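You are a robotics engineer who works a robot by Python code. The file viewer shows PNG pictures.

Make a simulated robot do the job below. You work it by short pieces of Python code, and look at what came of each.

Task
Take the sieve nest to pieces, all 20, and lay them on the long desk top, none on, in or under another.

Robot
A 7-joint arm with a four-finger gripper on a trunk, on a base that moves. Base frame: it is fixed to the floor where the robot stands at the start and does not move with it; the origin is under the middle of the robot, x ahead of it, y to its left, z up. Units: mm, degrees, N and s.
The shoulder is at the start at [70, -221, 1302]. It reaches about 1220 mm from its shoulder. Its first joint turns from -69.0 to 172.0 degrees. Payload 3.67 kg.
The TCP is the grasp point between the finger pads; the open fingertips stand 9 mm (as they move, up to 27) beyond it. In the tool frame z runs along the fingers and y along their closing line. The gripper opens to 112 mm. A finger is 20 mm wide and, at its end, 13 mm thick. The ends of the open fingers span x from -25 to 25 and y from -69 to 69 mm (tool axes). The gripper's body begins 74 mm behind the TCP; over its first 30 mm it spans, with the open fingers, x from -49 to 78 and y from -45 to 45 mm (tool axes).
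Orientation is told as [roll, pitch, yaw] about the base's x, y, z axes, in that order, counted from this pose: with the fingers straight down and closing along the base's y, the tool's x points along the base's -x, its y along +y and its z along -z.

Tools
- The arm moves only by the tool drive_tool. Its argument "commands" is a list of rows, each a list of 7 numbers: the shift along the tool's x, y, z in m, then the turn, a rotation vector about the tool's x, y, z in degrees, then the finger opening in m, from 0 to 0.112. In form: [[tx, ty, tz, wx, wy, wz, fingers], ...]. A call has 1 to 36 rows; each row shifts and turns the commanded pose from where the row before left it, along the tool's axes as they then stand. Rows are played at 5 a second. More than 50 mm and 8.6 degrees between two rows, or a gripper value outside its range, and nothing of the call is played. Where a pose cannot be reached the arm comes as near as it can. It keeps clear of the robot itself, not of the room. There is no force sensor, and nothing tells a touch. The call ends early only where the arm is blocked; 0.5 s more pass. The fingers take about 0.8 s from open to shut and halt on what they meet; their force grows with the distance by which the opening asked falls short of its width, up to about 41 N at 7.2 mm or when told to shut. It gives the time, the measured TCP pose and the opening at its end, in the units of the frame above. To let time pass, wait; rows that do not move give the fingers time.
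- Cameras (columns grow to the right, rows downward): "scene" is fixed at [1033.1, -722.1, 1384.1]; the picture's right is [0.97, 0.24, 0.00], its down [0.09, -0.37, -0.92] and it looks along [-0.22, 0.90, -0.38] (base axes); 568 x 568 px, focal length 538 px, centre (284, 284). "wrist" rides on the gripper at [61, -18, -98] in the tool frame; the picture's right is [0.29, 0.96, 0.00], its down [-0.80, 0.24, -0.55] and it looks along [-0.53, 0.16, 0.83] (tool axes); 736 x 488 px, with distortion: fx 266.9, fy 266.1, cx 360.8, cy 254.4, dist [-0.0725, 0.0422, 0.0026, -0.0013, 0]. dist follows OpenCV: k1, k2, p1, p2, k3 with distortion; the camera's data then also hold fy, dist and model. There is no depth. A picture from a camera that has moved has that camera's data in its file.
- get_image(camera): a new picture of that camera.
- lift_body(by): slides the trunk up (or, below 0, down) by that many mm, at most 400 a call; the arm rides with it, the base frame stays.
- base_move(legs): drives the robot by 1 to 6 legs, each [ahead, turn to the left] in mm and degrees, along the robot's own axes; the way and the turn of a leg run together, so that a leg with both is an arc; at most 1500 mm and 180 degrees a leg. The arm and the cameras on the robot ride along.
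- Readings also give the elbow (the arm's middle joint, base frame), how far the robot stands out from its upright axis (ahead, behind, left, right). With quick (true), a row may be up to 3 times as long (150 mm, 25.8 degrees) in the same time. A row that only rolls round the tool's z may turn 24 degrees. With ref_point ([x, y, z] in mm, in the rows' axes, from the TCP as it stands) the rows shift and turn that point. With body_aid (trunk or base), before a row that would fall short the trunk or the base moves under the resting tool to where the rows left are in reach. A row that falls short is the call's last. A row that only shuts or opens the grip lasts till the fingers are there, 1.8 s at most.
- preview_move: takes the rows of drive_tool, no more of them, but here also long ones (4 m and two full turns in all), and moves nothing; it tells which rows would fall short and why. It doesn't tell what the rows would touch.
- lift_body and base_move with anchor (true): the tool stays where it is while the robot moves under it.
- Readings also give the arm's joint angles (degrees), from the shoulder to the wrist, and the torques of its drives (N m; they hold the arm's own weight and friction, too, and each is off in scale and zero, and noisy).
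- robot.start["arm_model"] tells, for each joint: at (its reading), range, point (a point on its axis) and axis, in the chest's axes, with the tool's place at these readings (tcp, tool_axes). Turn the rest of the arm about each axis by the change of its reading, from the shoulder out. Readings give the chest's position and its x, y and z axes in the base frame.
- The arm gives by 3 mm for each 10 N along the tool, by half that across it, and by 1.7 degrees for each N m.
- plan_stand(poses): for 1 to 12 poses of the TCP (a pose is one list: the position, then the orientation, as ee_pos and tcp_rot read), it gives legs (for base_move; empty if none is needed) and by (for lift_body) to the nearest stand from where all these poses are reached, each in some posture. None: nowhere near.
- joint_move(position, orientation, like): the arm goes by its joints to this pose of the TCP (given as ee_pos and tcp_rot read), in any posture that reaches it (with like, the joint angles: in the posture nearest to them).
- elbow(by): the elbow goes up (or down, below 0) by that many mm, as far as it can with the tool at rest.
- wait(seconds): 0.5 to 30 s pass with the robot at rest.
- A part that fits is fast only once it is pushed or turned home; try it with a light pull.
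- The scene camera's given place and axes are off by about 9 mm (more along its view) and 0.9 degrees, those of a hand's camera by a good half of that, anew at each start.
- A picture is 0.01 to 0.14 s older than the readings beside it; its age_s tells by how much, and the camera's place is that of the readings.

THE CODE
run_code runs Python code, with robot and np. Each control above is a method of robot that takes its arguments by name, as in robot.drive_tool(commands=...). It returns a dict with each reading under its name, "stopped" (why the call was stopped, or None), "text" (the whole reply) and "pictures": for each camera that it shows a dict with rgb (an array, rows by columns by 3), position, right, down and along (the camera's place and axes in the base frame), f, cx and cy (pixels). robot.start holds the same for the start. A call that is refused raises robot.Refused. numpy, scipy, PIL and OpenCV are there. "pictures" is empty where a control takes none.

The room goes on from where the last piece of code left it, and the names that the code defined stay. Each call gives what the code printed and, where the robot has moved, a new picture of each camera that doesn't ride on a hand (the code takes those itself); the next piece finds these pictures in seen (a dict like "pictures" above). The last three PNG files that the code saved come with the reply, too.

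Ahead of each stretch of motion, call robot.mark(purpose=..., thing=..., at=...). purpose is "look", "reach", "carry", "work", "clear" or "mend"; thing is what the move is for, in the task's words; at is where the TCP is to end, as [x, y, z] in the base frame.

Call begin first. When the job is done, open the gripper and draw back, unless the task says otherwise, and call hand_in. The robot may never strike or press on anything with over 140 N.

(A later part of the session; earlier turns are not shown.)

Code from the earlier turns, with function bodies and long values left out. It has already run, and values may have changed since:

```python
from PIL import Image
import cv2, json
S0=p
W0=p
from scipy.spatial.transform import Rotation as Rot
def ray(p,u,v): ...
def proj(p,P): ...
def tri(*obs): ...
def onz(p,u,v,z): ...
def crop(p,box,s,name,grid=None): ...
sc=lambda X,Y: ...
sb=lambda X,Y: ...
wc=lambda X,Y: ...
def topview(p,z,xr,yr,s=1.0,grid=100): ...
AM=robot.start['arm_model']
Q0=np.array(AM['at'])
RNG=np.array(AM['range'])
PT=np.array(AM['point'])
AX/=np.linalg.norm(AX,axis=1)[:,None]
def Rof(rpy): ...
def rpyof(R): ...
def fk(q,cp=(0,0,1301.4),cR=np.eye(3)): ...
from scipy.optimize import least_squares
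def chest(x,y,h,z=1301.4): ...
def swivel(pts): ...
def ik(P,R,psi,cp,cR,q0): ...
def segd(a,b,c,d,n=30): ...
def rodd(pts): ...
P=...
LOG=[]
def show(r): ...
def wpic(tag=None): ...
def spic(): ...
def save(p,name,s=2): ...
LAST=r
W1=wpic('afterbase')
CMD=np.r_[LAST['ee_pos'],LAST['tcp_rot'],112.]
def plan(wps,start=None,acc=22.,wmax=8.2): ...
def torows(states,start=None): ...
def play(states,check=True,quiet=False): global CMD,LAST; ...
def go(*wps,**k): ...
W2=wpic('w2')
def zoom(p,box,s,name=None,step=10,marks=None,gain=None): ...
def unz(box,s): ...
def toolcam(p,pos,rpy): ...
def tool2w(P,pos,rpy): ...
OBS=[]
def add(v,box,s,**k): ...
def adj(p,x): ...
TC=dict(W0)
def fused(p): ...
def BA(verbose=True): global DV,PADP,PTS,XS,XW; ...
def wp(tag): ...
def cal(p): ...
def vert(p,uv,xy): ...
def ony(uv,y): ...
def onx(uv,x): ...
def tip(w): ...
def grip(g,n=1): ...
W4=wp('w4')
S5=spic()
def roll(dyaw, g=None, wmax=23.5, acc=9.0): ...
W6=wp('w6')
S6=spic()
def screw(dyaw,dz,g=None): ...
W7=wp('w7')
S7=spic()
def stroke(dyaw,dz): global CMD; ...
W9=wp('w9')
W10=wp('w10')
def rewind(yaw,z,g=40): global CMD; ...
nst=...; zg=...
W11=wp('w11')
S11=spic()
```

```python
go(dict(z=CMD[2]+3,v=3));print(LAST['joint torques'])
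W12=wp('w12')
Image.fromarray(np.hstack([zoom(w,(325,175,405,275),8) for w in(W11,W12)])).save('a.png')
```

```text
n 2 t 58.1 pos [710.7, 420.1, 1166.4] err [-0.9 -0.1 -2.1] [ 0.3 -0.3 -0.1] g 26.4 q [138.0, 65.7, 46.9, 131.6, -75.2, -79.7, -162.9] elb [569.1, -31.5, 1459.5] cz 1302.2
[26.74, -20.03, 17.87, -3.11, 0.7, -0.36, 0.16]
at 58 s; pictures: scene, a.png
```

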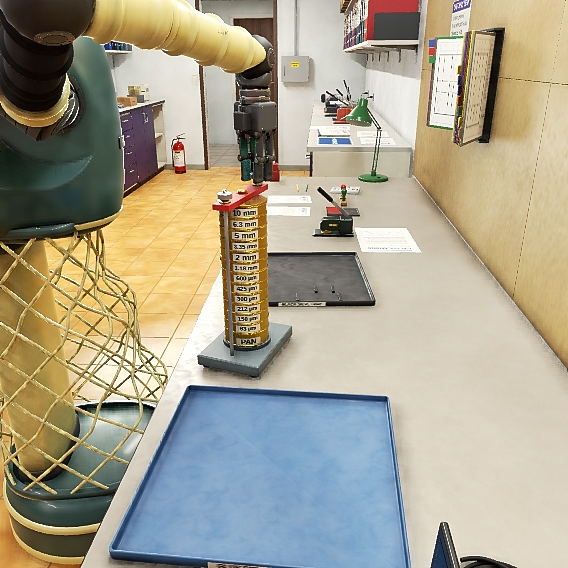

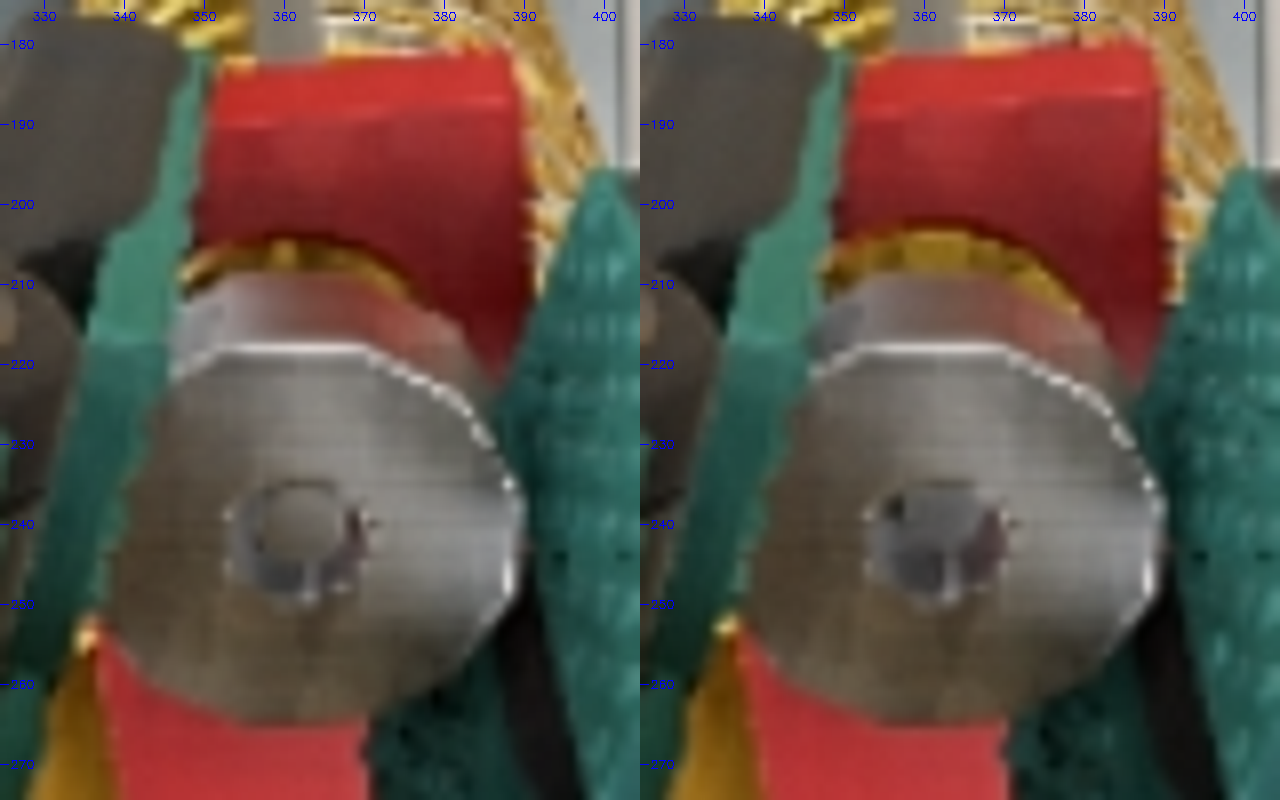

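```python
def rv(a,th):
    K=np.array([[0,-a[2],a[1]],[a[2],0,-a[0]],[-a[1],a[0],0]]);return np.eye(3)+np.sin(th)*K+(1-np.cos(th))*K@K
TA=np.array(AM['tool_axes']).T;TP=np.array(AM['tcp'])
def fk(q,cp=(0,0,1301.4),cR=np.eye(3)):
    R=np.array(cR,float);t=np.array(cp,float);pts=np.zeros((7,3));axs=np.zeros((7,3))
    for i in range(7):
        pts[i]=R@PT[i]+t;axs[i]=R@AX[i];Ri=rv(AX[i],np.radians(q[i]-Q0[i]))
        t=t+R@(PT[i]-Ri@PT[i]);R=R@Ri
    return R@TP+t,R@TA,pts,axs
def chest_now(): return np.array(LAST['chest position']),np.array(LAST['chest axes']).T
def simik(q,states,start,W=np.ones(7),k=0.,qn=None,sub=2,ch=None):
    cp,cR=ch or chest_now();q=np.array(q,float);out=[];s0=np.array(start,float)
    for s1 in states:
        for j in range(1,sub+1):
            s=s0+(s1-s0)*j/sub;P=s[:3];Rg=Rof(s[3:6])
            for it in range(4):
                p,R,pts,axs=fk(q,cp,cR);J=np.vstack([np.cross(axs,p-pts).T/1000,axs.T])
                e=np.r_[(P-p)/1000,Rot.from_matrix(Rg@R.T).as_rotvec()]
                w=W.copy()
                for _ in range(3):
                    Ji=(J/w).T@np.linalg.inv((J/w)@J.T+1e-7*np.eye(6));dq=np.degrees(Ji@e)
                    if it==0 and k: dq=dq+(np.eye(7)-Ji@J)@(qn-q)*k
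                    bad=((q+dq>RNG[:,1])|(q+dq<RNG[:,0]))&(w<1e5)
                    if not bad.any(): break
                    w[bad]=1e6
                q=q+dq
        out.append(q.copy());s0=s1
    return np.array(out)
cp,cR=chest_now()
prev=(np.array([446.5,943.8,1396.9,0,.1,19.7,112]),[159.4,-6.2,60.6,98.5,-16.3,-66.8,66.3])
for c,r in LOG[:12]:
    n=14;st=[prev[0]+(c-prev[0])*(i+1)/n for i in range(n)]
    q=simik(prev[1],st,prev[0])[-1]
    print(c[:6].round(0),'real',r['joint angles'],round(swivel(fk(r['joint angles'],cp,cR)[2])),'sim',q.round(0),round(swivel(fk(q,cp,cR)[2])))
    prev=(c,r['joint angles'])
a=zoom(W1,(290,250,410,340),6);b=zoom(S0,(340,215,430,260),8);c=zoom(W0,(660,215,736,295),8)
Image.fromarray(a).save('a.png');Image.fromarray(b).save('b.png');Image.fromarray(c).save('c.png')
```

```text
[ 650.  500. 1280.    0.    0.  -75.] real [165.9, 38.6, 28.0, 131.9, -47.0, -62.7, 145.6] 46 sim [170.  31.  21. 132. -40. -57. 138.] 36
[ 712.  420. 1192.    0.    0. -100.] real [163.8, 39.6, 11.9, 130.7, -54.4, -53.6, 161.3] 42 sim [164.  40.  12. 131. -55. -54. 162.] 43
[ 712.  420. 1156.    0.    0. -104.] real [160.7, 38.0, 10.0, 131.7, -57.0, -48.4, 166.7] 40 sim [161.  38.  10. 132. -57. -48. 167.] 40
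[ 712.  420. 1156.    0.    0. -104.] real [160.7, 38.0, 10.0, 131.6, -57.1, -48.3, 166.6] 40 sim [161.  38.  10. 132. -57. -48. 167.] 39
[ 712.  420. 1156.    0.    0.    6.] real [153.6, 54.1, 24.6, 131.7, -69.3, -64.6, 66.8] 59 sim [154.  54.  24. 132. -69. -65.  67.] 59
[ 712.  420. 1158.    0.    0.  228.] real [139.7, 64.6, 43.6, 131.6, -75.2, -77.7, -151.2] 73 sim [ 139.   65.   44.  132.  -75.  -78. -151.] 74
[ 712.  420. 1161.    0.    0.  228.] real [139.7, 64.6, 43.6, 131.6, -75.2, -77.7, -151.3] 73 sim [ 140.   65.   44.  132.  -75.  -78. -151.] 73
[ 712.  420. 1157.    0.    0.  -86.] real [159.6, 42.1, 13.4, 131.6, -60.5, -52.8, 151.9] 45 sim [160.  42.  13. 132. -60. -52. 152.] 44
[ 712.  420. 1162.    0.    0.  240.] real [138.9, 65.0, 44.9, 131.6, -75.3, -78.4, -163.3] 74 sim [ 139.   65.   46.  132.  -75.  -79. -163.] 75
[ 712.  420. 1158.    0.    0.  -84.] real [159.0, 44.3, 15.1, 131.5, -62.1, -55.0, 151.4] 47 sim [160.  43.  14. 132. -61. -53. 150.] 46
[ 712.  420. 1163.    0.    0.  240.] real [138.1, 65.3, 45.6, 131.6, -75.7, -78.7, -163.1] 74 sim [ 138.   66.   46.  132.  -75.  -80. -163.] 75
[ 712.  420. 1159.    0.    0.  -84.] real [158.6, 45.4, 15.9, 131.5, -62.9, -56.0, 152.0] 48 sim [159.  45.  15. 132. -63. -56. 152.] 48
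at 58 s; pictures: a.png, b.png, c.png
```

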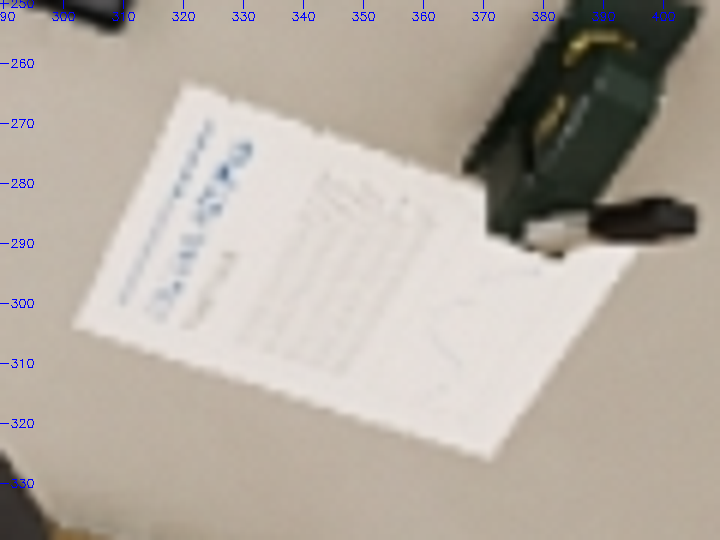

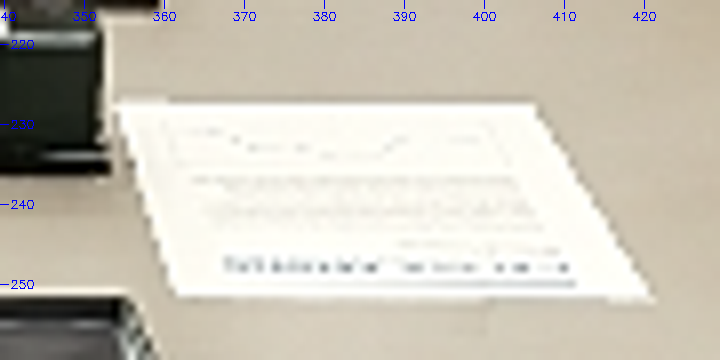

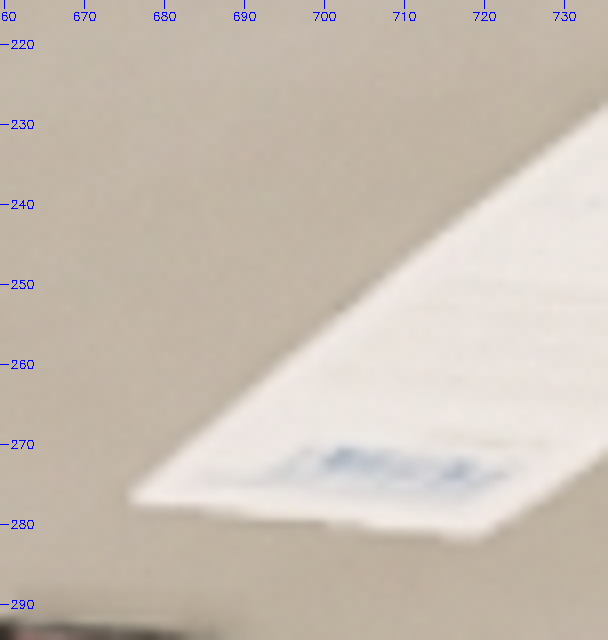

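```python
add('W1',(290,250),6,pa=(184,82),pb=(72,327),pc=(492,461))
add('S',(340,215),8,pa=(175,296),pb=(656,301),pc=(534,103))
add('W0',(660,215),8,pa=(127,498,1),pb=(480,541,1))
BA(False);SC=adj(S0,XS)
for k in('pa','pb','pc','blue1','bk1','bNL','nA','nB','knob','barLF'): print(k,PTS[k].round(1))
NC=(PTS['nA'][:2]+PTS['nB'][:2])/2
print('base bottom',vert(SC,unz((190,140),5)(342,1178),PTS['bFR'][:2]),'tray bottom',vert(SC,unz((0,0),2.5)(275,1396),PTS['blue3'][:2]))
def circ(c,r,z,n=72):
    a=np.linspace(0,2*np.pi,n,endpoint=False);return np.stack([c[0]+r*np.cos(a),c[1]+r*np.sin(a),np.full(n,z)],1)
def fitcirc(P):
    P=np.array(P)[:,:2];s=least_squares(lambda x:np.linalg.norm(P-x[:2],axis=1)-x[2],np.r_[P.mean(0),50]);return s.x.round(1),np.abs(s.fun).max().round(1)
f2=unz((270,120),6);f0=unz((290,160),8)
e2=[f2(*a) for a in[(360,798),(270,812),(200,845),(150,905),(137,970),(155,1040),(607,990),(590,1060),(520,1130),(400,1163)]]
e0=[f0(*a) for a in[(540,807),(430,822),(660,830),(730,890),(756,960),(520,1147),(400,1112),(330,1035),(620,1133)]]
for z in(1100,1104,1108,1112): print(z,fitcirc([onz(cal(W2),*u,z) for u in e2]),fitcirc([onz(cal(W0),*u,z) for u in e0]))
d=NC-SC['position'][:2];d/=np.linalg.norm(d)
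uv=proj(SC,[np.r_[NC-49*d,z] for z in np.arange(770,1115,.5)])
col=np.array([cv2.getRectSubPix(S5['rgb'],(9,1),(float(u),float(v))).mean((0,1)) for u,v in uv])
import matplotlib;matplotlib.use('Agg');import matplotlib.pyplot as plt
plt.figure(figsize=(16,4));plt.plot(np.arange(770,1115,.5),col);plt.xticks(range(770,1120,10));plt.grid();plt.tight_layout();plt.savefig('a.png');plt.close()
# unwrapped side of the stack
zs=np.arange(1120,765,-.3);th=np.arctan2(-d[1],-d[0])+np.radians(np.arange(-85,85,.35))
P=np.array([[NC[0]+49*np.cos(t),NC[1]+49*np.sin(t),z] for z in zs for t in th]);uv=proj(SC,P).reshape(len(zs),len(th),2).astype('f4')
im=cv2.remap(S5['rgb'],uv[...,0],uv[...,1],cv2.INTER_CUBIC)
for z in range(770,1120,10): y=int((1120-z)/.3);cv2.line(im,(0,y),(20,y),(0,0,255),1);cv2.putText(im,str(z),(22,y+4),0,.4,(0,0,255),1)
Image.fromarray(im).save('b.png')
```

```text
cost 456.0 xw [-0.89 -0.73 -9.15  0.48  0.22  0.25] [0.36 0.62 1.98 0.12 0.12 0.11] xs [ 7.33  2.68  2.3  -0.19  0.74  0.7 ] pad [ 5.2 24.6 55.6  9.1] cam in tool [  66.2  -20.9 -105.2]
pa [ 893.6 1107.   748.1]
pb [1102.2 1150.7  746. ]
pc [1043.  1444.8  747.2]
blue1 [627.  155.9 760.2]
bk1 [581.6 564.8 759.8]
bNL [642.8 456.7 776. ]
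nA [ 689.2  265.6 1140.7]
nB [ 711.6  420.5 1140.7]
knob [ 700.6  342.7 1130.7]
barLF [ 732.3  436.6 1122. ]
base bottom [757.3 231.1 755.8] tray bottom [ 678.9 -249.   746.7]
1100 (array([704.4, 334.6,  54.4]), np.float64(0.6)) (array([710.4, 345.7,  53.6]), np.float64(1.1))
1104 (array([703.1, 337.7,  53.6]), np.float64(0.6)) (array([707.3, 344.9,  53. ]), np.float64(1.1))
1108 (array([701.8, 340.9,  52.8]), np.float64(0.5)) (array([704.1, 343.9,  52.5]), np.float64(1.2))
1112 (array([700.5, 343.9,  52.1]), np.float64(0.6)) (array([701. , 343.1,  52. ]), np.float64(1.1))
Traceback (most recent call last):
  File "code22", line 20, in <module>
    import matplotlib;matplotlib.use('Agg');import matplotlib.pyplot as plt
    ^^^^^^^^^^^^^^^^^
ModuleNotFoundError: No module named 'matplotlib'
at 58 s; pictures: none, as the robot has not moved
```

```python
BA(True)
zs=np.arange(1120,765,-.3);th=np.arctan2(-d[1],-d[0])+np.radians(np.arange(-88,88,.35))
P=np.array([[NC[0]+51*np.cos(t),NC[1]+51*np.sin(t),z] for z in zs for t in th]);uv=proj(SC,P).reshape(len(zs),len(th),2).astype('f4')
im=cv2.remap(S5['rgb'],uv[...,0],uv[...,1],cv2.INTER_CUBIC)
for z in range(770,1120,10): y=int((1120-z)/.3);cv2.line(im,(0,y),(20,y),(0,0,255),1);cv2.putText(im,str(z),(22,y+4),0,.4,(0,0,255),1)
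Image.fromarray(im).save('b.png')
save(W6,'a.png');save(W12,'c.png')
```

```text
cost 456.0 xw [-0.89 -0.73 -9.15  0.48  0.22  0.25] [0.36 0.62 1.98 0.12 0.12 0.11] xs [ 7.33  2.68  2.3  -0.19  0.74  0.7 ] pad [ 5.2 24.6 55.6  9.1] cam in tool [  66.2  -20.9 -105.2]
bFL [787.6 435.8 776. ] [1.3 1.3 3. ]
bFR [757.8 231.2 776. ] [1.7 2.  3. ]
bNL [642.8 456.7 776. ] [1.2 1.2 3. ]
bNR [611.9 251.4 775.9] [1.6 1.7 3. ]
barLF [ 732.3  436.6 1122. ] [0.9 1.1 2.3]
barLN [ 697.2  441.8 1121.9] [0.8 1.1 2.8]
barRF [ 704.1  243.5 1122.3] [1.6 1.9 2.3]
barRN [ 669.1  248.8 1122.1] [1.5 1.8 2.3]
bk1 [581.6 564.8 759.8] [1.5 1.4 3.3]
bk2 [974.  660.6 760.8] [2.7 2.5 3.4]
bk3 [482.9 957.7 760. ] [2.5 2.8 3.4]
bk4 [ 879.6 1057.2  760.5] [3.7 3.9 3.5]
blue1 [627.  155.9 760.2] [1.9 2.3 3.2]
blue2 [1032.5  206.9  760.1] [3.1 2.7 3.3]
blue3 [ 679.6 -248.5  760.2] [2.9 3.3 3.4]
fA [688.9 265.8 776.2] [1.4 1.4 3. ]
fB [711.7 420.6 776.1] [0.9 1.1 3. ]
knob [ 700.6  342.7 1130.7] [0.7 1.  1.8]
nA [ 689.2  265.6 1140.7] [1.1 1.2 1.9]
nB [ 711.6  420.5 1140.7] [0.6 0.9 1.9]
pa [ 893.6 1107.   748.1] [3.4 3.6 4.8]
pb [1102.2 1150.7  746. ] [4.  4.2 4.7]
pc [1043.  1444.8  747.2] [4.8 5.6 5.6]
[('W1', 'bNL', array([-0.9,  2.6])), ('S', 'blue2', array([-2. ,  0.4])), ('W0', 'pa', array([-146.1,   25.4])), ('W0', 'pb', array([-211.2,   55.2]))]
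at 58 s; pictures: b.png, a.png, c.png
```

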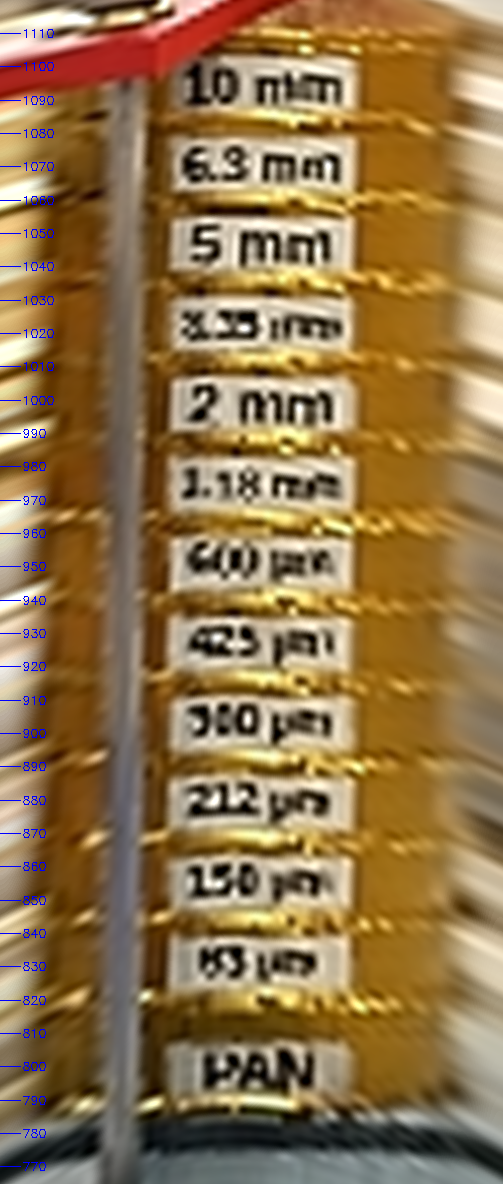

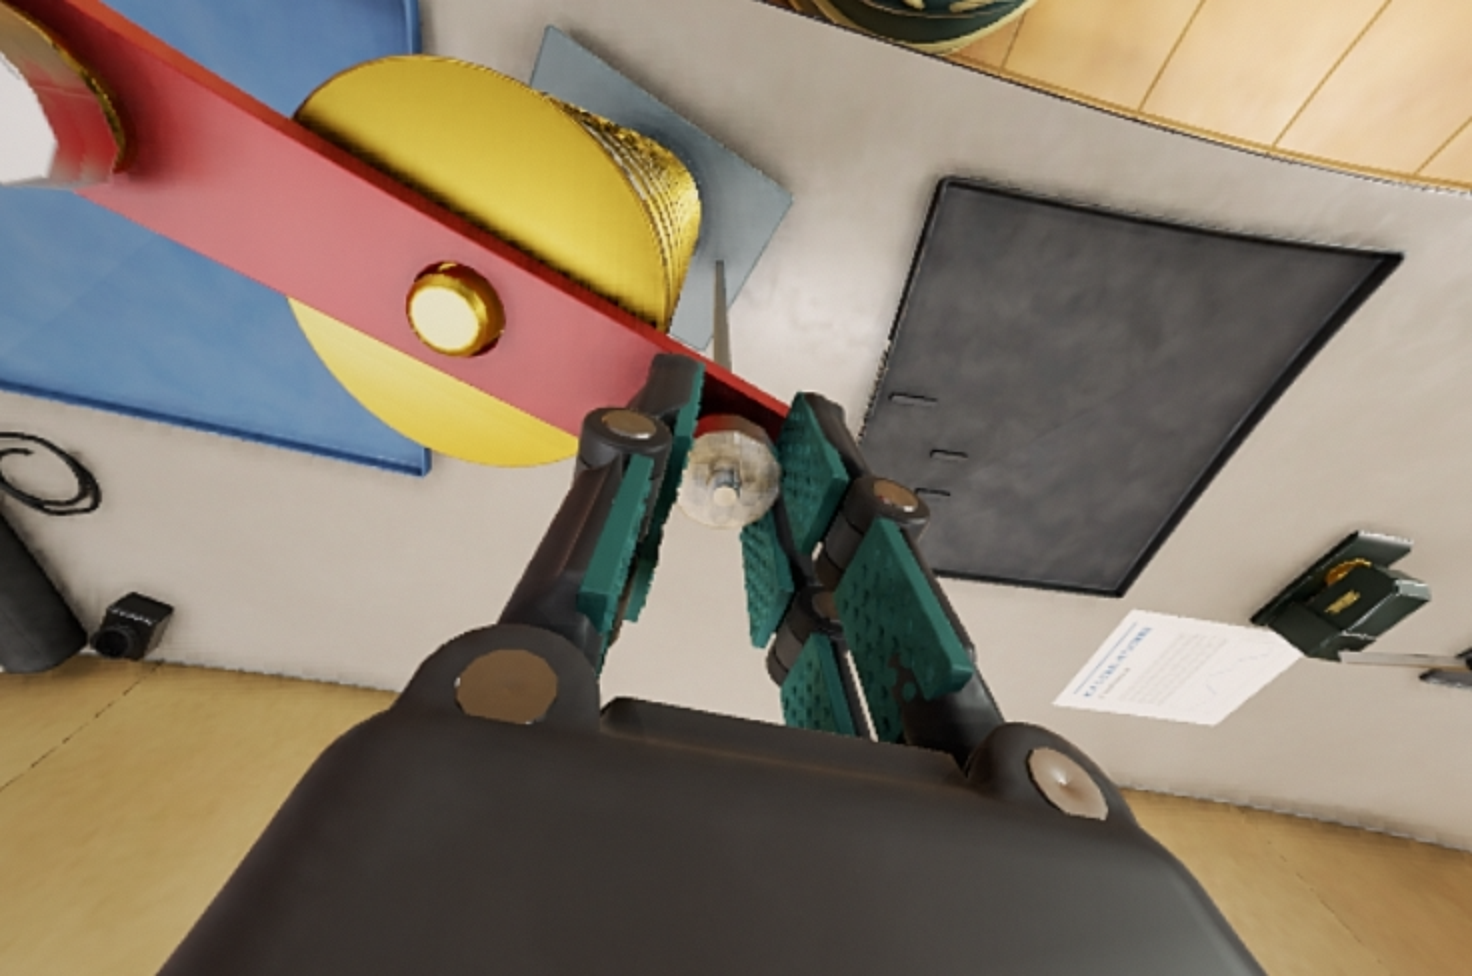

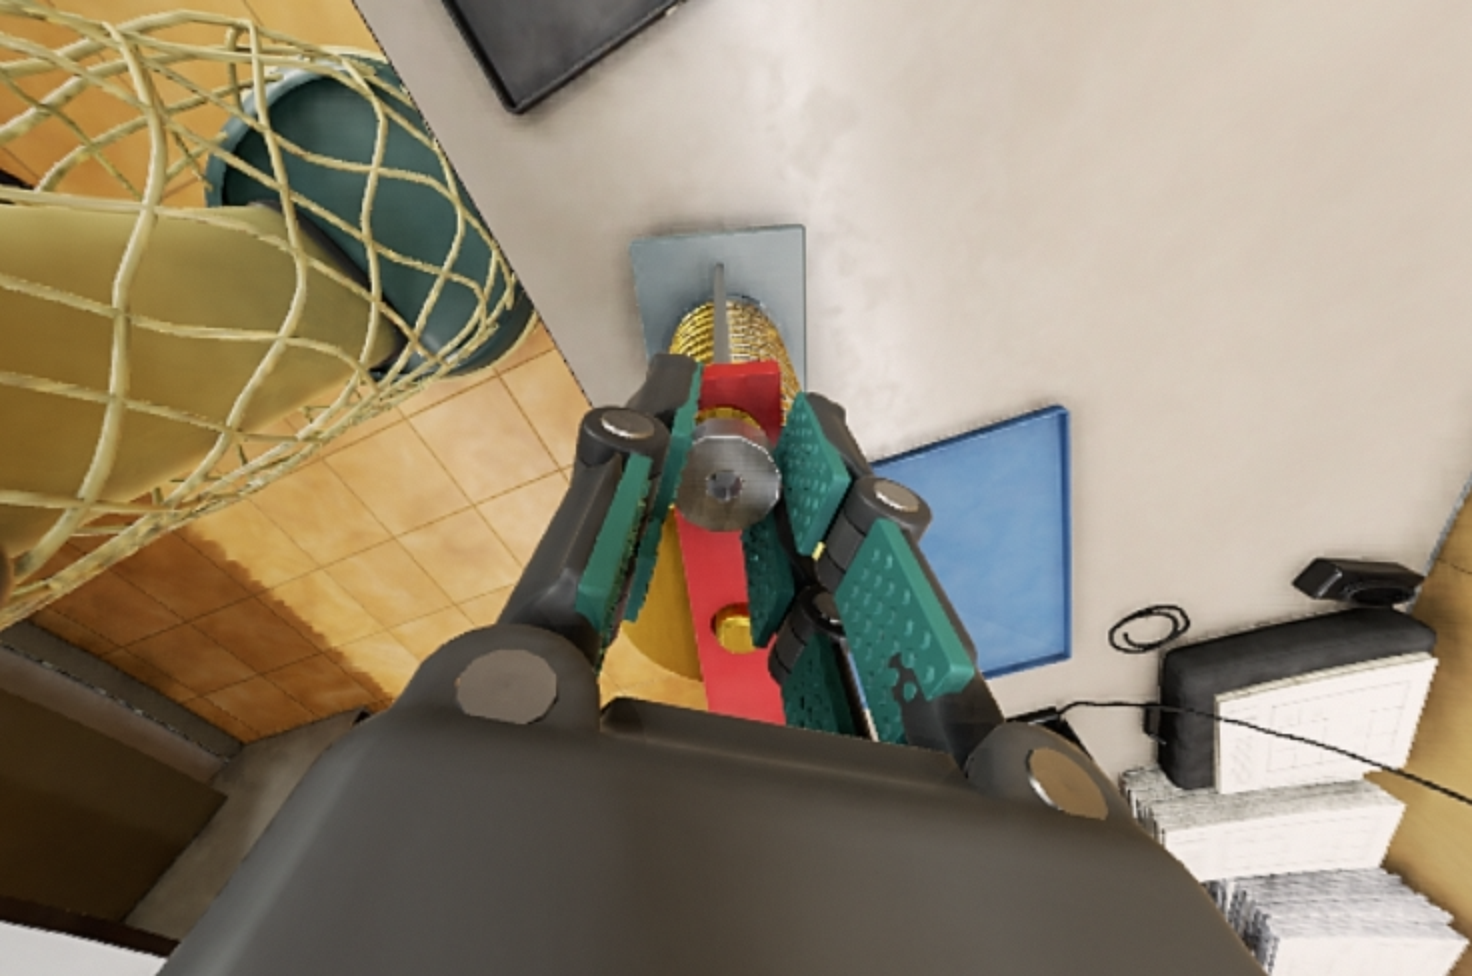

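```python
OBS[:]=[o for o in OBS if not(o[0]=='W0' and o[1] in('pa','pb'))];BA(False);SC=adj(S0,XS);tc=adj(TC,XW)
RA=PTS['nA'][:2].copy();RB=PTS['nB'][:2].copy();NC=(RA+RB)/2;print(RA,RB,NC,[PTS[k][2].round(1) for k in('pa','pb','pc')])
c10,s10=np.cos(np.radians(10)),np.sin(np.radians(10))
def uv2xy(u,v): return np.array([u*c10-v*s10,u*s10+v*c10])
def xy2uv(x,y): return np.array([x*c10+y*s10,-x*s10+y*c10])
def onaxis(uv):
    o,d=ray(tc,*uv);t=-(o[:2]@d[:2])/(d[:2]@d[:2]);return (o+t*d).round(1)
print('nut top in tool',onaxis((362.8,238.5)),onaxis((362,241.5)))
def box(x,y,z,st=8):
    g=[np.linspace(a,b,max(2,int((b-a)/st)+1)) for a,b in(x,y,z)];P=np.stack(np.meshgrid(*g,indexing='ij'),-1).reshape(-1,3)
    m=np.zeros(len(P),bool)
    for i,(a,b) in enumerate((x,y,z)): m|=(P[:,i]==a)|(P[:,i]==b)
    return P[m]
BODY=np.vstack([box((-34,34),(-45,45),(-152,-74)),box((-49,-30),(-19,19),(-135,-88))])
CAM=box((34,88),(-48,8),(-150,-82))
def fingers(w):
    t=tip(w);h=w/2;out=[]
    for s in(-1,1):
        F=np.vstack([box((-25,25),(h,h+13),(t-20,t),6),box((-25,25),(h,h+19),(t-42,t-20),6),box((-26,26),(h+3,h+24),(t-62,t-42),6)]+[box((-25,25),(yy-9,yy+9),(zz-4,zz+4),8) for yy,zz in zip(np.linspace(h+14,29,6)[1:],np.linspace(t-52,-82,6)[1:])])
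        out.append(F*[1,s,1])
    return np.vstack(out)
def overlay(p,pose,w,box_,s):
    P=tool2w(np.vstack([BODY,CAM,fingers(w)]),*pose);q=adj(p,XS)
    im=zoom(p,box_,s,gain=0.6)
    for G,col in((BODY,(0,255,0)),(CAM,(255,0,0))):
        uv=proj(q,tool2w(G,*pose));h=cv2.convexHull(((uv-box_[:2]+.5)*s).astype('i4'));cv2.polylines(im,[h],True,col,1)
    return im
Image.fromarray(np.hstack([overlay(S6,W6['tool'],25,(205,45,305,195),7),overlay(S7,W7['tool'],25,(205,45,305,195),7)])).save('a.png')
def armover(p,r,name):
    q=adj(p,XS);pts=fk(r['joint angles'],np.array(r['chest position']),np.array(r['chest axes']).T)[2];im=zoom(p,(40,0,300,130),5,gain=.7)
    for t in np.linspace(0,1,11):
        c=pts[5]+(pts[3]-pts[5])*t;dep=(c-q['position'])@q['along'];u=(proj(q,c)[0]-[40,0]+.5)*5
        cv2.circle(im,(int(u[0]),int(u[1])),int(40/dep*538*5),(0,255,0),1)
    Image.fromarray(im).save(name)
armover(S7,LOG[5][1],'b.png')
```

```text
cost 20.3 xw [-0.97 -0.78 -9.62  0.46  0.24  0.23] [0.36 0.62 1.8  0.11 0.12 0.11] xs [ 4.66  1.47  1.88 -0.25  0.88  0.68] pad [ 5.2 24.7 55.8  9.1] cam in tool [  66.4  -21.1 -105.6]
[689.0640272 265.8293026] [711.54398936 420.70133593] [700.30400828 343.26531926] [np.float64(747.7), np.float64(745.9), np.float64(746.3)]
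nut top in tool [ 0.2  0.6 16.2] [ 0.1  0.2 13.1]
at 58 s; pictures: a.png, b.png
```

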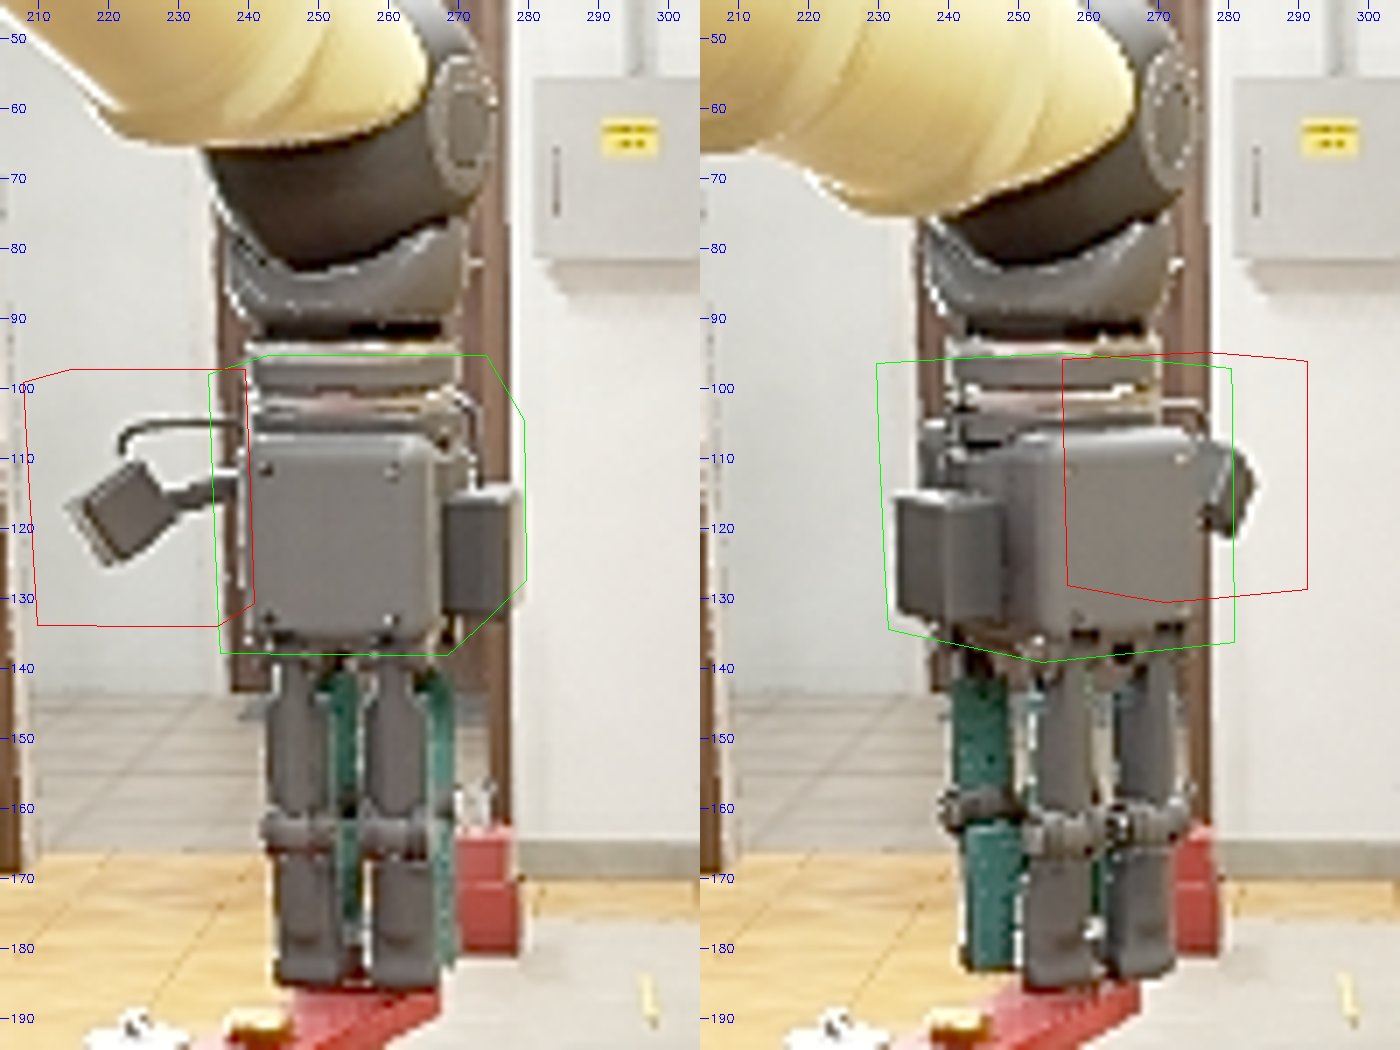

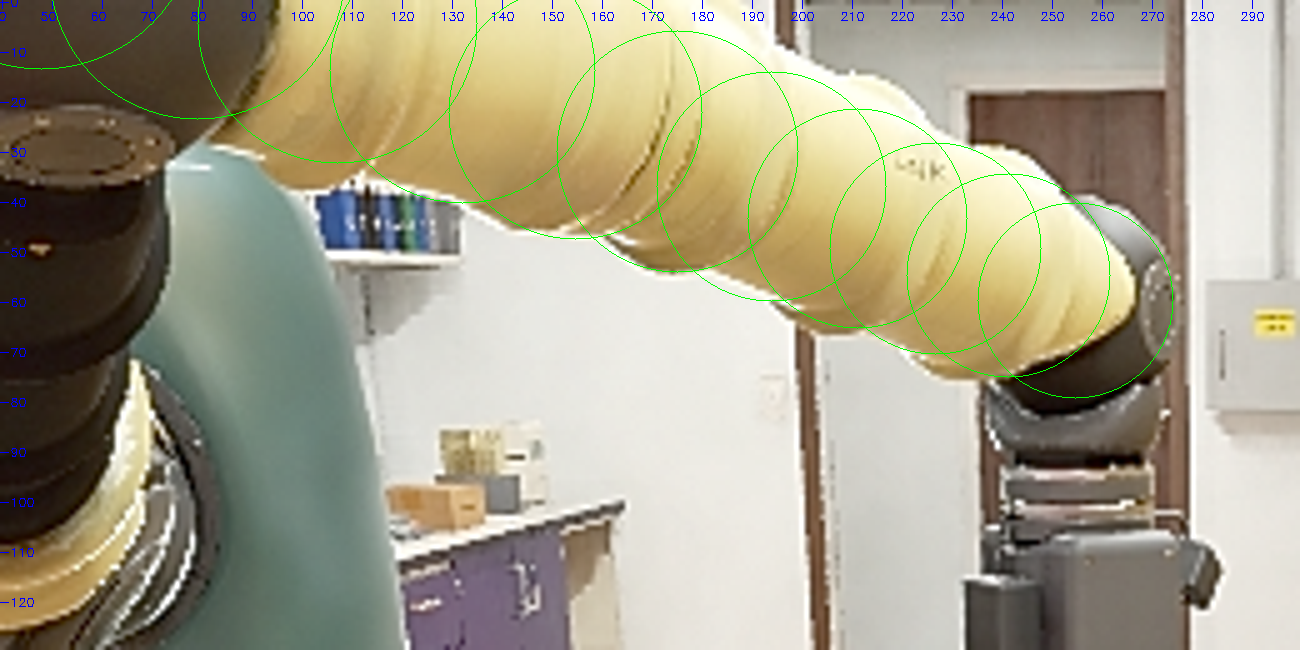

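```python
BODY=np.vstack([box((-30,30),(-45,45),(-140,-74)),box((-49,-30),(-19,19),(-130,-85))])
CAM=box((32,88),(-38,-4),(-140,-92))
WORLD=dict(top=1141,stack=1131)
def cyld(P,c,r,z1):
    dr=np.linalg.norm(P[:,:2]-c,axis=1)-r;dz=P[:,2]-z1
    return np.where((dr>0)&(dz>0),np.hypot(dr,dz),np.maximum(dr,dz))
def clear(q,w,ch):
    p,R,pts,axs=fk(q,*ch);t=np.linspace(0,1,25)[:,None]
    H=np.vstack([BODY,CAM])@R.T+p;F=fingers(w)@R.T+p
    fa=pts[5]+(pts[3]-pts[5])*t;ua=pts[3]+(pts[1]-pts[3])*t;wr=pts[5]+R[:,2]*80*t
    rod=lambda P:min(cyld(P,RA,4,1148).min(),cyld(P,RB,4,1148).min())
    stk=lambda P:cyld(P,NC,53,WORLD['stack']).min()
    both=lambda P:min(rod(P),stk(P))
    return np.array([min(both(fa)-47,both(ua)-62,both(wr)-45),both(H),rod(F)]),swivel(pts)
def check(states,q=None,start=None,verbose=True,every=0):
    ch=chest_now();Q=simik(LAST['joint angles'] if q is None else q,states,CMD if start is None else start,ch=ch)
    C=[clear(q_,s[6],ch) for q_,s in zip(Q,states)];c=np.array([x[0] for x in C]);sw=np.array([x[1] for x in C])
    if verbose: print('rows',len(states),'clear arm/body/fingers',c.min(0).round(0),'at',c.argmin(0),'swivel',sw[[0,len(sw)//2,-1]].round(0),'qmax',Q.max(0).round(0),'qmin',Q.min(0).round(0),'qend',Q[-1].round(0),'maxdq',np.abs(np.diff(Q,axis=0)).max().round(0) if len(Q)>1 else 0)
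    if every:
        for i in range(0,len(Q),every): print(i,states[i].round(0),Q[i].round(0),c[i].round(0),round(sw[i]))
    return Q,c,sw
P1=uv2xy(1015,70);print(P1)
robot.mark(purpose='carry',thing='left nut of the sieve nest',at=[*P1.round(),776])
st=plan([dict(p=[*RB,1187],v=7),dict(p=[*RB,1200],v=15,b=12),dict(p=[850,340,1195],yaw=205,b=90),dict(p=[*P1,960],yaw=140,b=80),dict(p=[*P1,812],yaw=115)])
Q,c,sw=check(st,every=3)
```

```text
[987.42449687 245.18944304]
rows 20 clear arm/body/fingers [123. 101.   3.] at [0 0 0] swivel [76. 72. 50.] qmax [141.  68.  48. 131. -72. -48. -77.] qmin [ 104.   56.   35.   84.  -78.  -84. -163.] qend [104.  56.  35.  84. -74. -48. -77.] maxdq 8.0
0 [ 712.  420. 1175.    0.    0.  240.   15.] [ 139.   66.   47.  131.  -74.  -81. -163.] [123. 101.   3.] 76
3 [ 726.  412. 1199.    0.    0.  236.   15.] [ 141.   66.   48.  129.  -72.  -83. -162.] [148. 125.  25.] 77
6 [ 817.  359. 1191.    0.    0.  213.   15.] [ 140.   68.   44.  118.  -74.  -84. -151.] [166. 134.  91.] 77
9 [ 885.  315. 1133.    0.    0.  188.   15.] [ 135.   67.   41.  109.  -77.  -79. -135.] [152. 120. 159.] 73
12 [ 937.  280. 1046.    0.    0.  164.   15.] [ 127.   65.   38.  101.  -78.  -70. -117.] [156. 143. 210.] 67
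15 [980. 250. 947.   0.   0. 139.  15.] [117.  62.  36.  92. -77. -61. -99.] [169. 189. 245.] 59
18 [987. 245. 825.   0.   0. 117.  15.] [105.  57.  35.  85. -75. -49. -79.] [142. 198. 250.] 51
at 58 s; pictures: none, as the robot has not moved
```

```python
play(st)
W13=wp('w13');S13=spic();save(W13,'a.png')
zoom(S13,(330,270,450,420),8,'b.png',marks=proj(SC,[[*P1,747],PTS['blue2']]))
print(proj(cal(W13),[PTS[k] for k in('blue2','blue1','bFR','bFL')]))
```

```text
n 20 t 65.8 pos [986.1, 245.6, 812.7] err [-1.3  0.4  0.7] [ 0.1  0.2 -0.1] g 26.4 q [103.4, 56.0, 35.3, 83.8, -74.1, -48.4, -77.4] elb [673.7, 51.2, 1347.7] cz 1303.2
[[342.62400139 105.60735921]
 [689.43102494 369.78004419]
 [558.68142321 362.02596208]
 [378.97490597 431.67156735]]
at 66 s; pictures: scene, a.png, b.png
```

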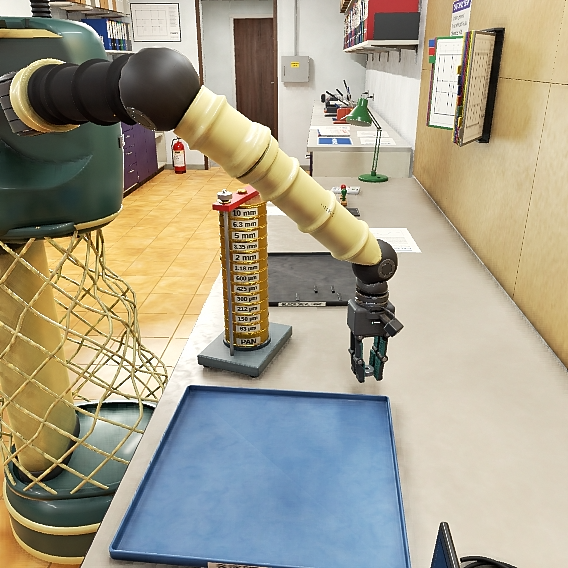

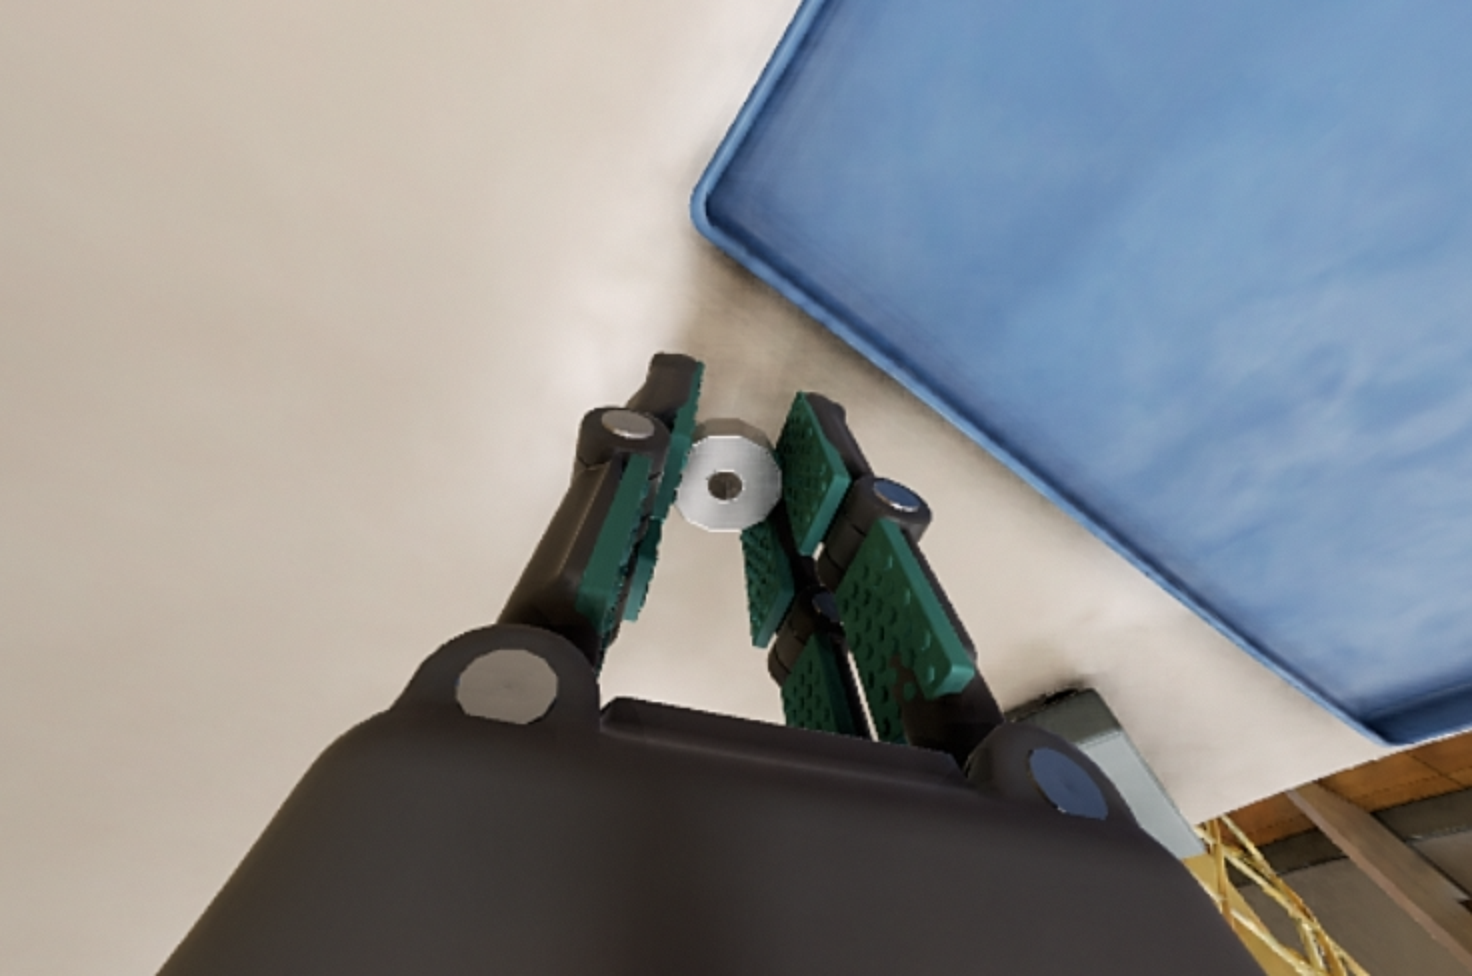

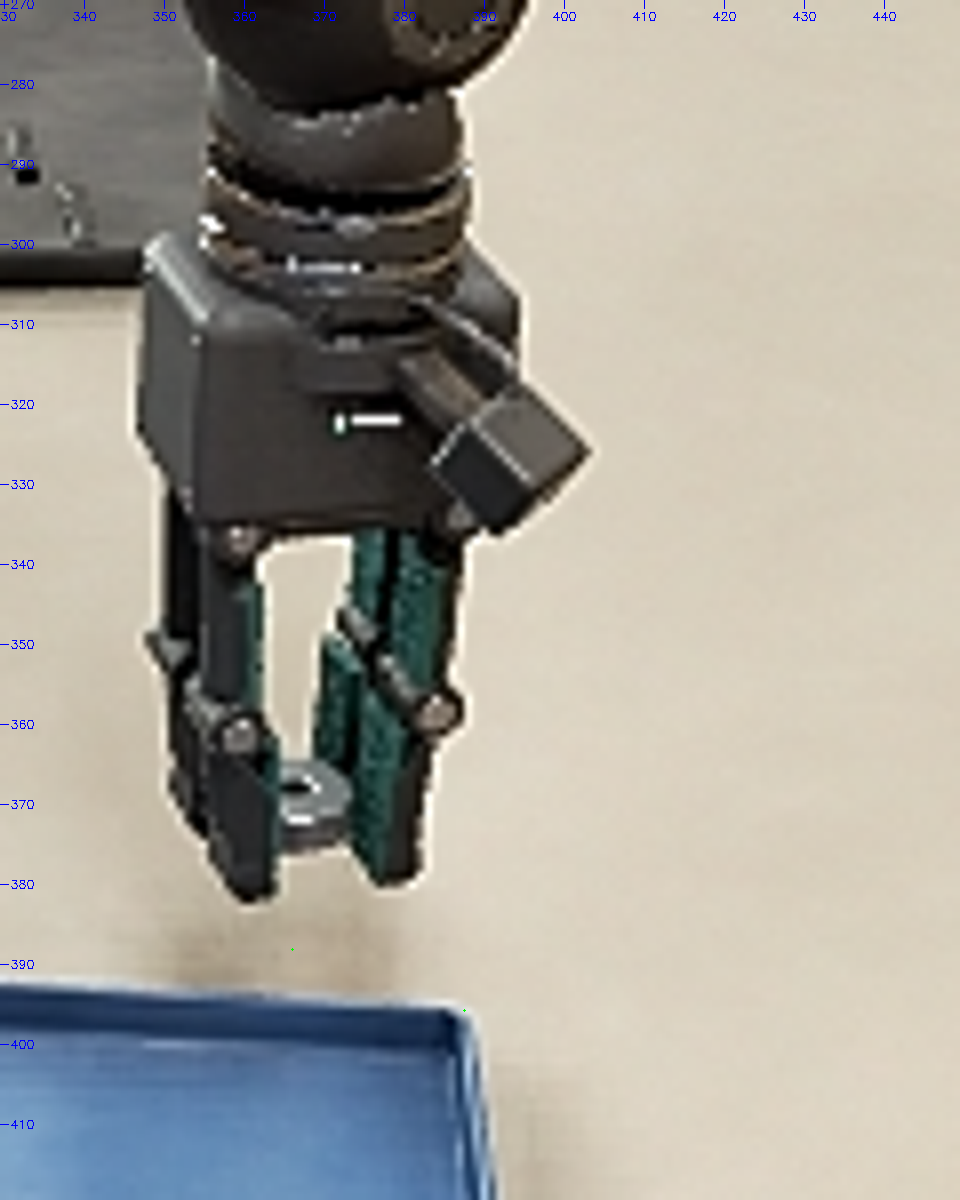

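```python
print(LAST['joint torques'])
go(dict(p=[*P1,784],yaw=104,v=20),dict(z=775,v=4));print(LAST['joint torques'])
W14=wp('w14');S14=spic()
zoom(W14,(300,165,430,295),7,'a.png')
zoom(S14,(335,345,400,410),12,'b.png',marks=proj(SC,[[*P1,747],PTS['blue2']]))
```

```text
[40.65, -8.76, 17.36, -4.07, 0.21, 0.07, 0.15]
n 6 t 67.5 pos [987.5, 246.8, 777.1] err [0.1 1.6 2.1] [0.  0.  0.2] g 26.4 q [100.0, 54.1, 34.9, 81.4, -72.8, -45.3, -67.3] elb [686.6, 68.4, 1327.8] cz 1302.5
[37.35, -6.97, 14.04, -3.58, 0.07, 0.36, 0.26]
at 67 s; pictures: scene, a.png, b.png
```

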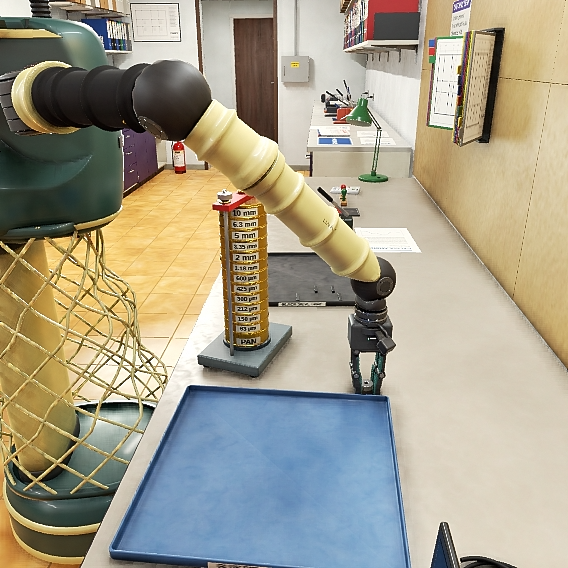

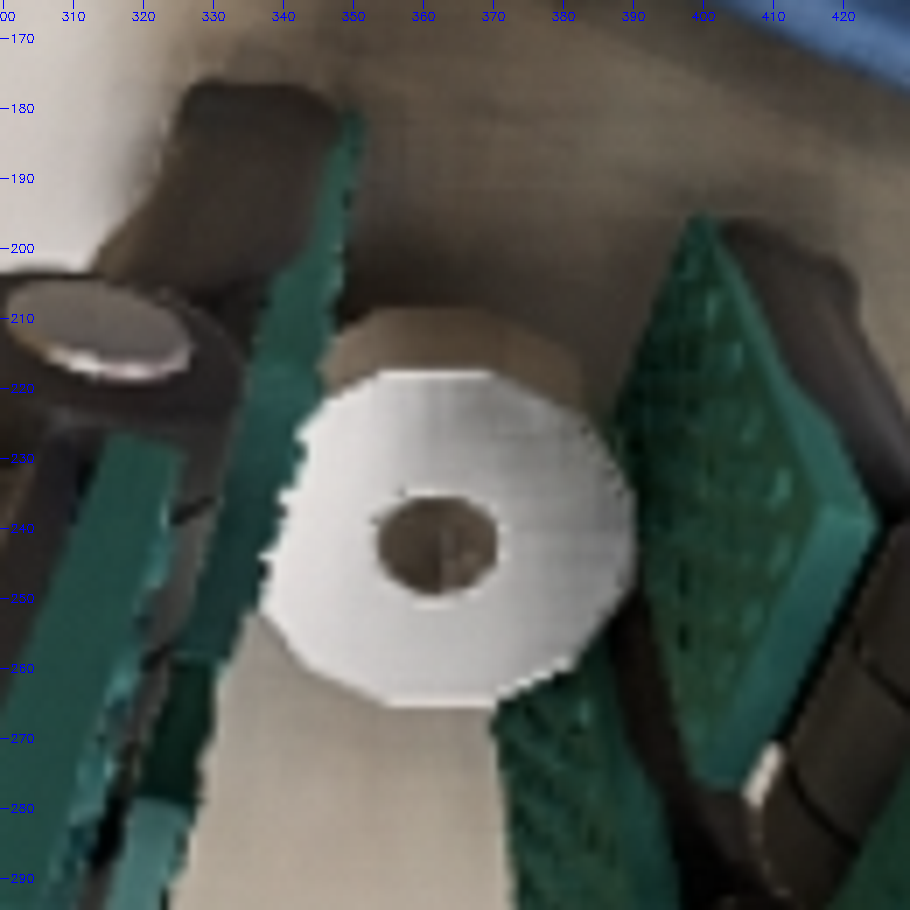

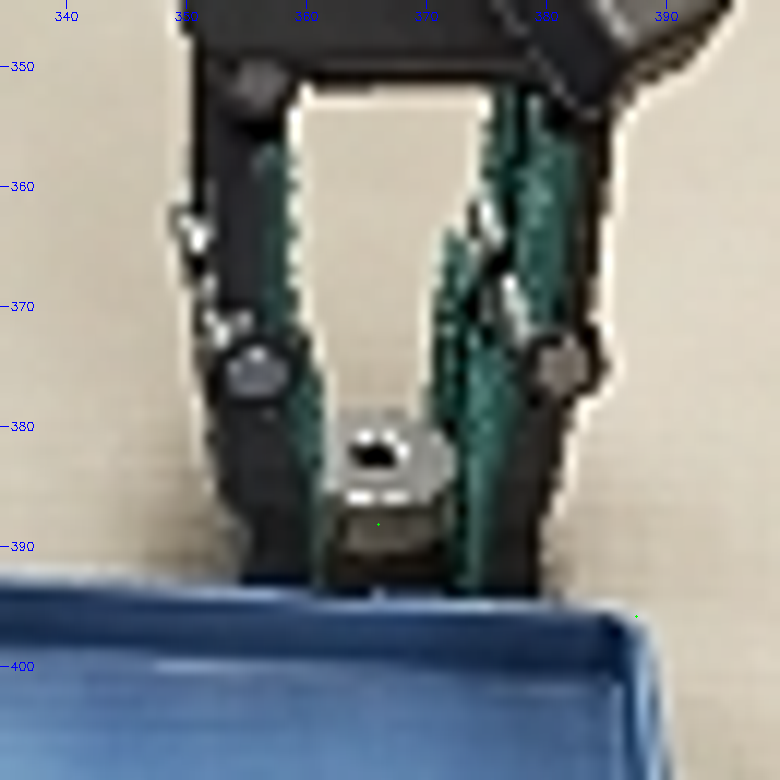

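```python
robot.mark(purpose='clear',thing='left nut of the sieve nest',at=[*P1.round(),830])
s=CMD.copy();s[6]=40;s[2]=776;play([s,s],check=False)
robot.mark(purpose='reach',thing='left washer of the sieve nest',at=[*RB.round(),1149])
st=plan([dict(p=[*P1,800],v=20),dict(p=[*P1,900],yaw=90,b=70),dict(p=[840,350,1205],yaw=20,b=100),dict(p=[*RB,1200],yaw=-8.3,g=33,b=12),dict(p=[*RB,1182],v=12)])
Q,c,sw=check(st)
assert c[:,:2].min()>30
play(st)
W15=wp('w15');S15=spic()
zoom(W15,(290,150,430,290),8,'a.png',marks=proj(cal(W15),np.vstack([circ(RB,12,1125,24),circ(RB,3,1148,8)])))
zoom(S15,(205,140,295,220),10,'b.png',gain=0.8)
```

```text
n 2 t 68.0 pos [987.4, 247.0, 776.9] err [-0.   1.8  0.9] [ 0.   0.  -0.2] g 39.5 q [100.1, 54.0, 34.7, 81.5, -72.8, -45.2, -66.8] elb [687.2, 66.5, 1331.9] cz 1302.4
rows 18 clear arm/body/fingers [130.  96.  15.] at [ 8  9 17] swivel [48. 62. 58.] qmax [158.  61.  35. 131. -64. -46.  79.] qmin [101.  52.  24.  82. -75. -73. -67.] qend [157.  52.  24. 131. -65. -65.  79.] maxdq 12.0
n 18 t 72.1 pos [711.1, 421.7, 1181.0] err [-0.4  1.  -1. ] [ 0.2 -0.1 -0.1] g 32.8 q [156.2, 53.3, 24.5, 131.3, -66.3, -65.9, 79.7] elb [536.8, 11.4, 1587.0] cz 1302.7
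at 72 s; pictures: scene, a.png, b.png
```

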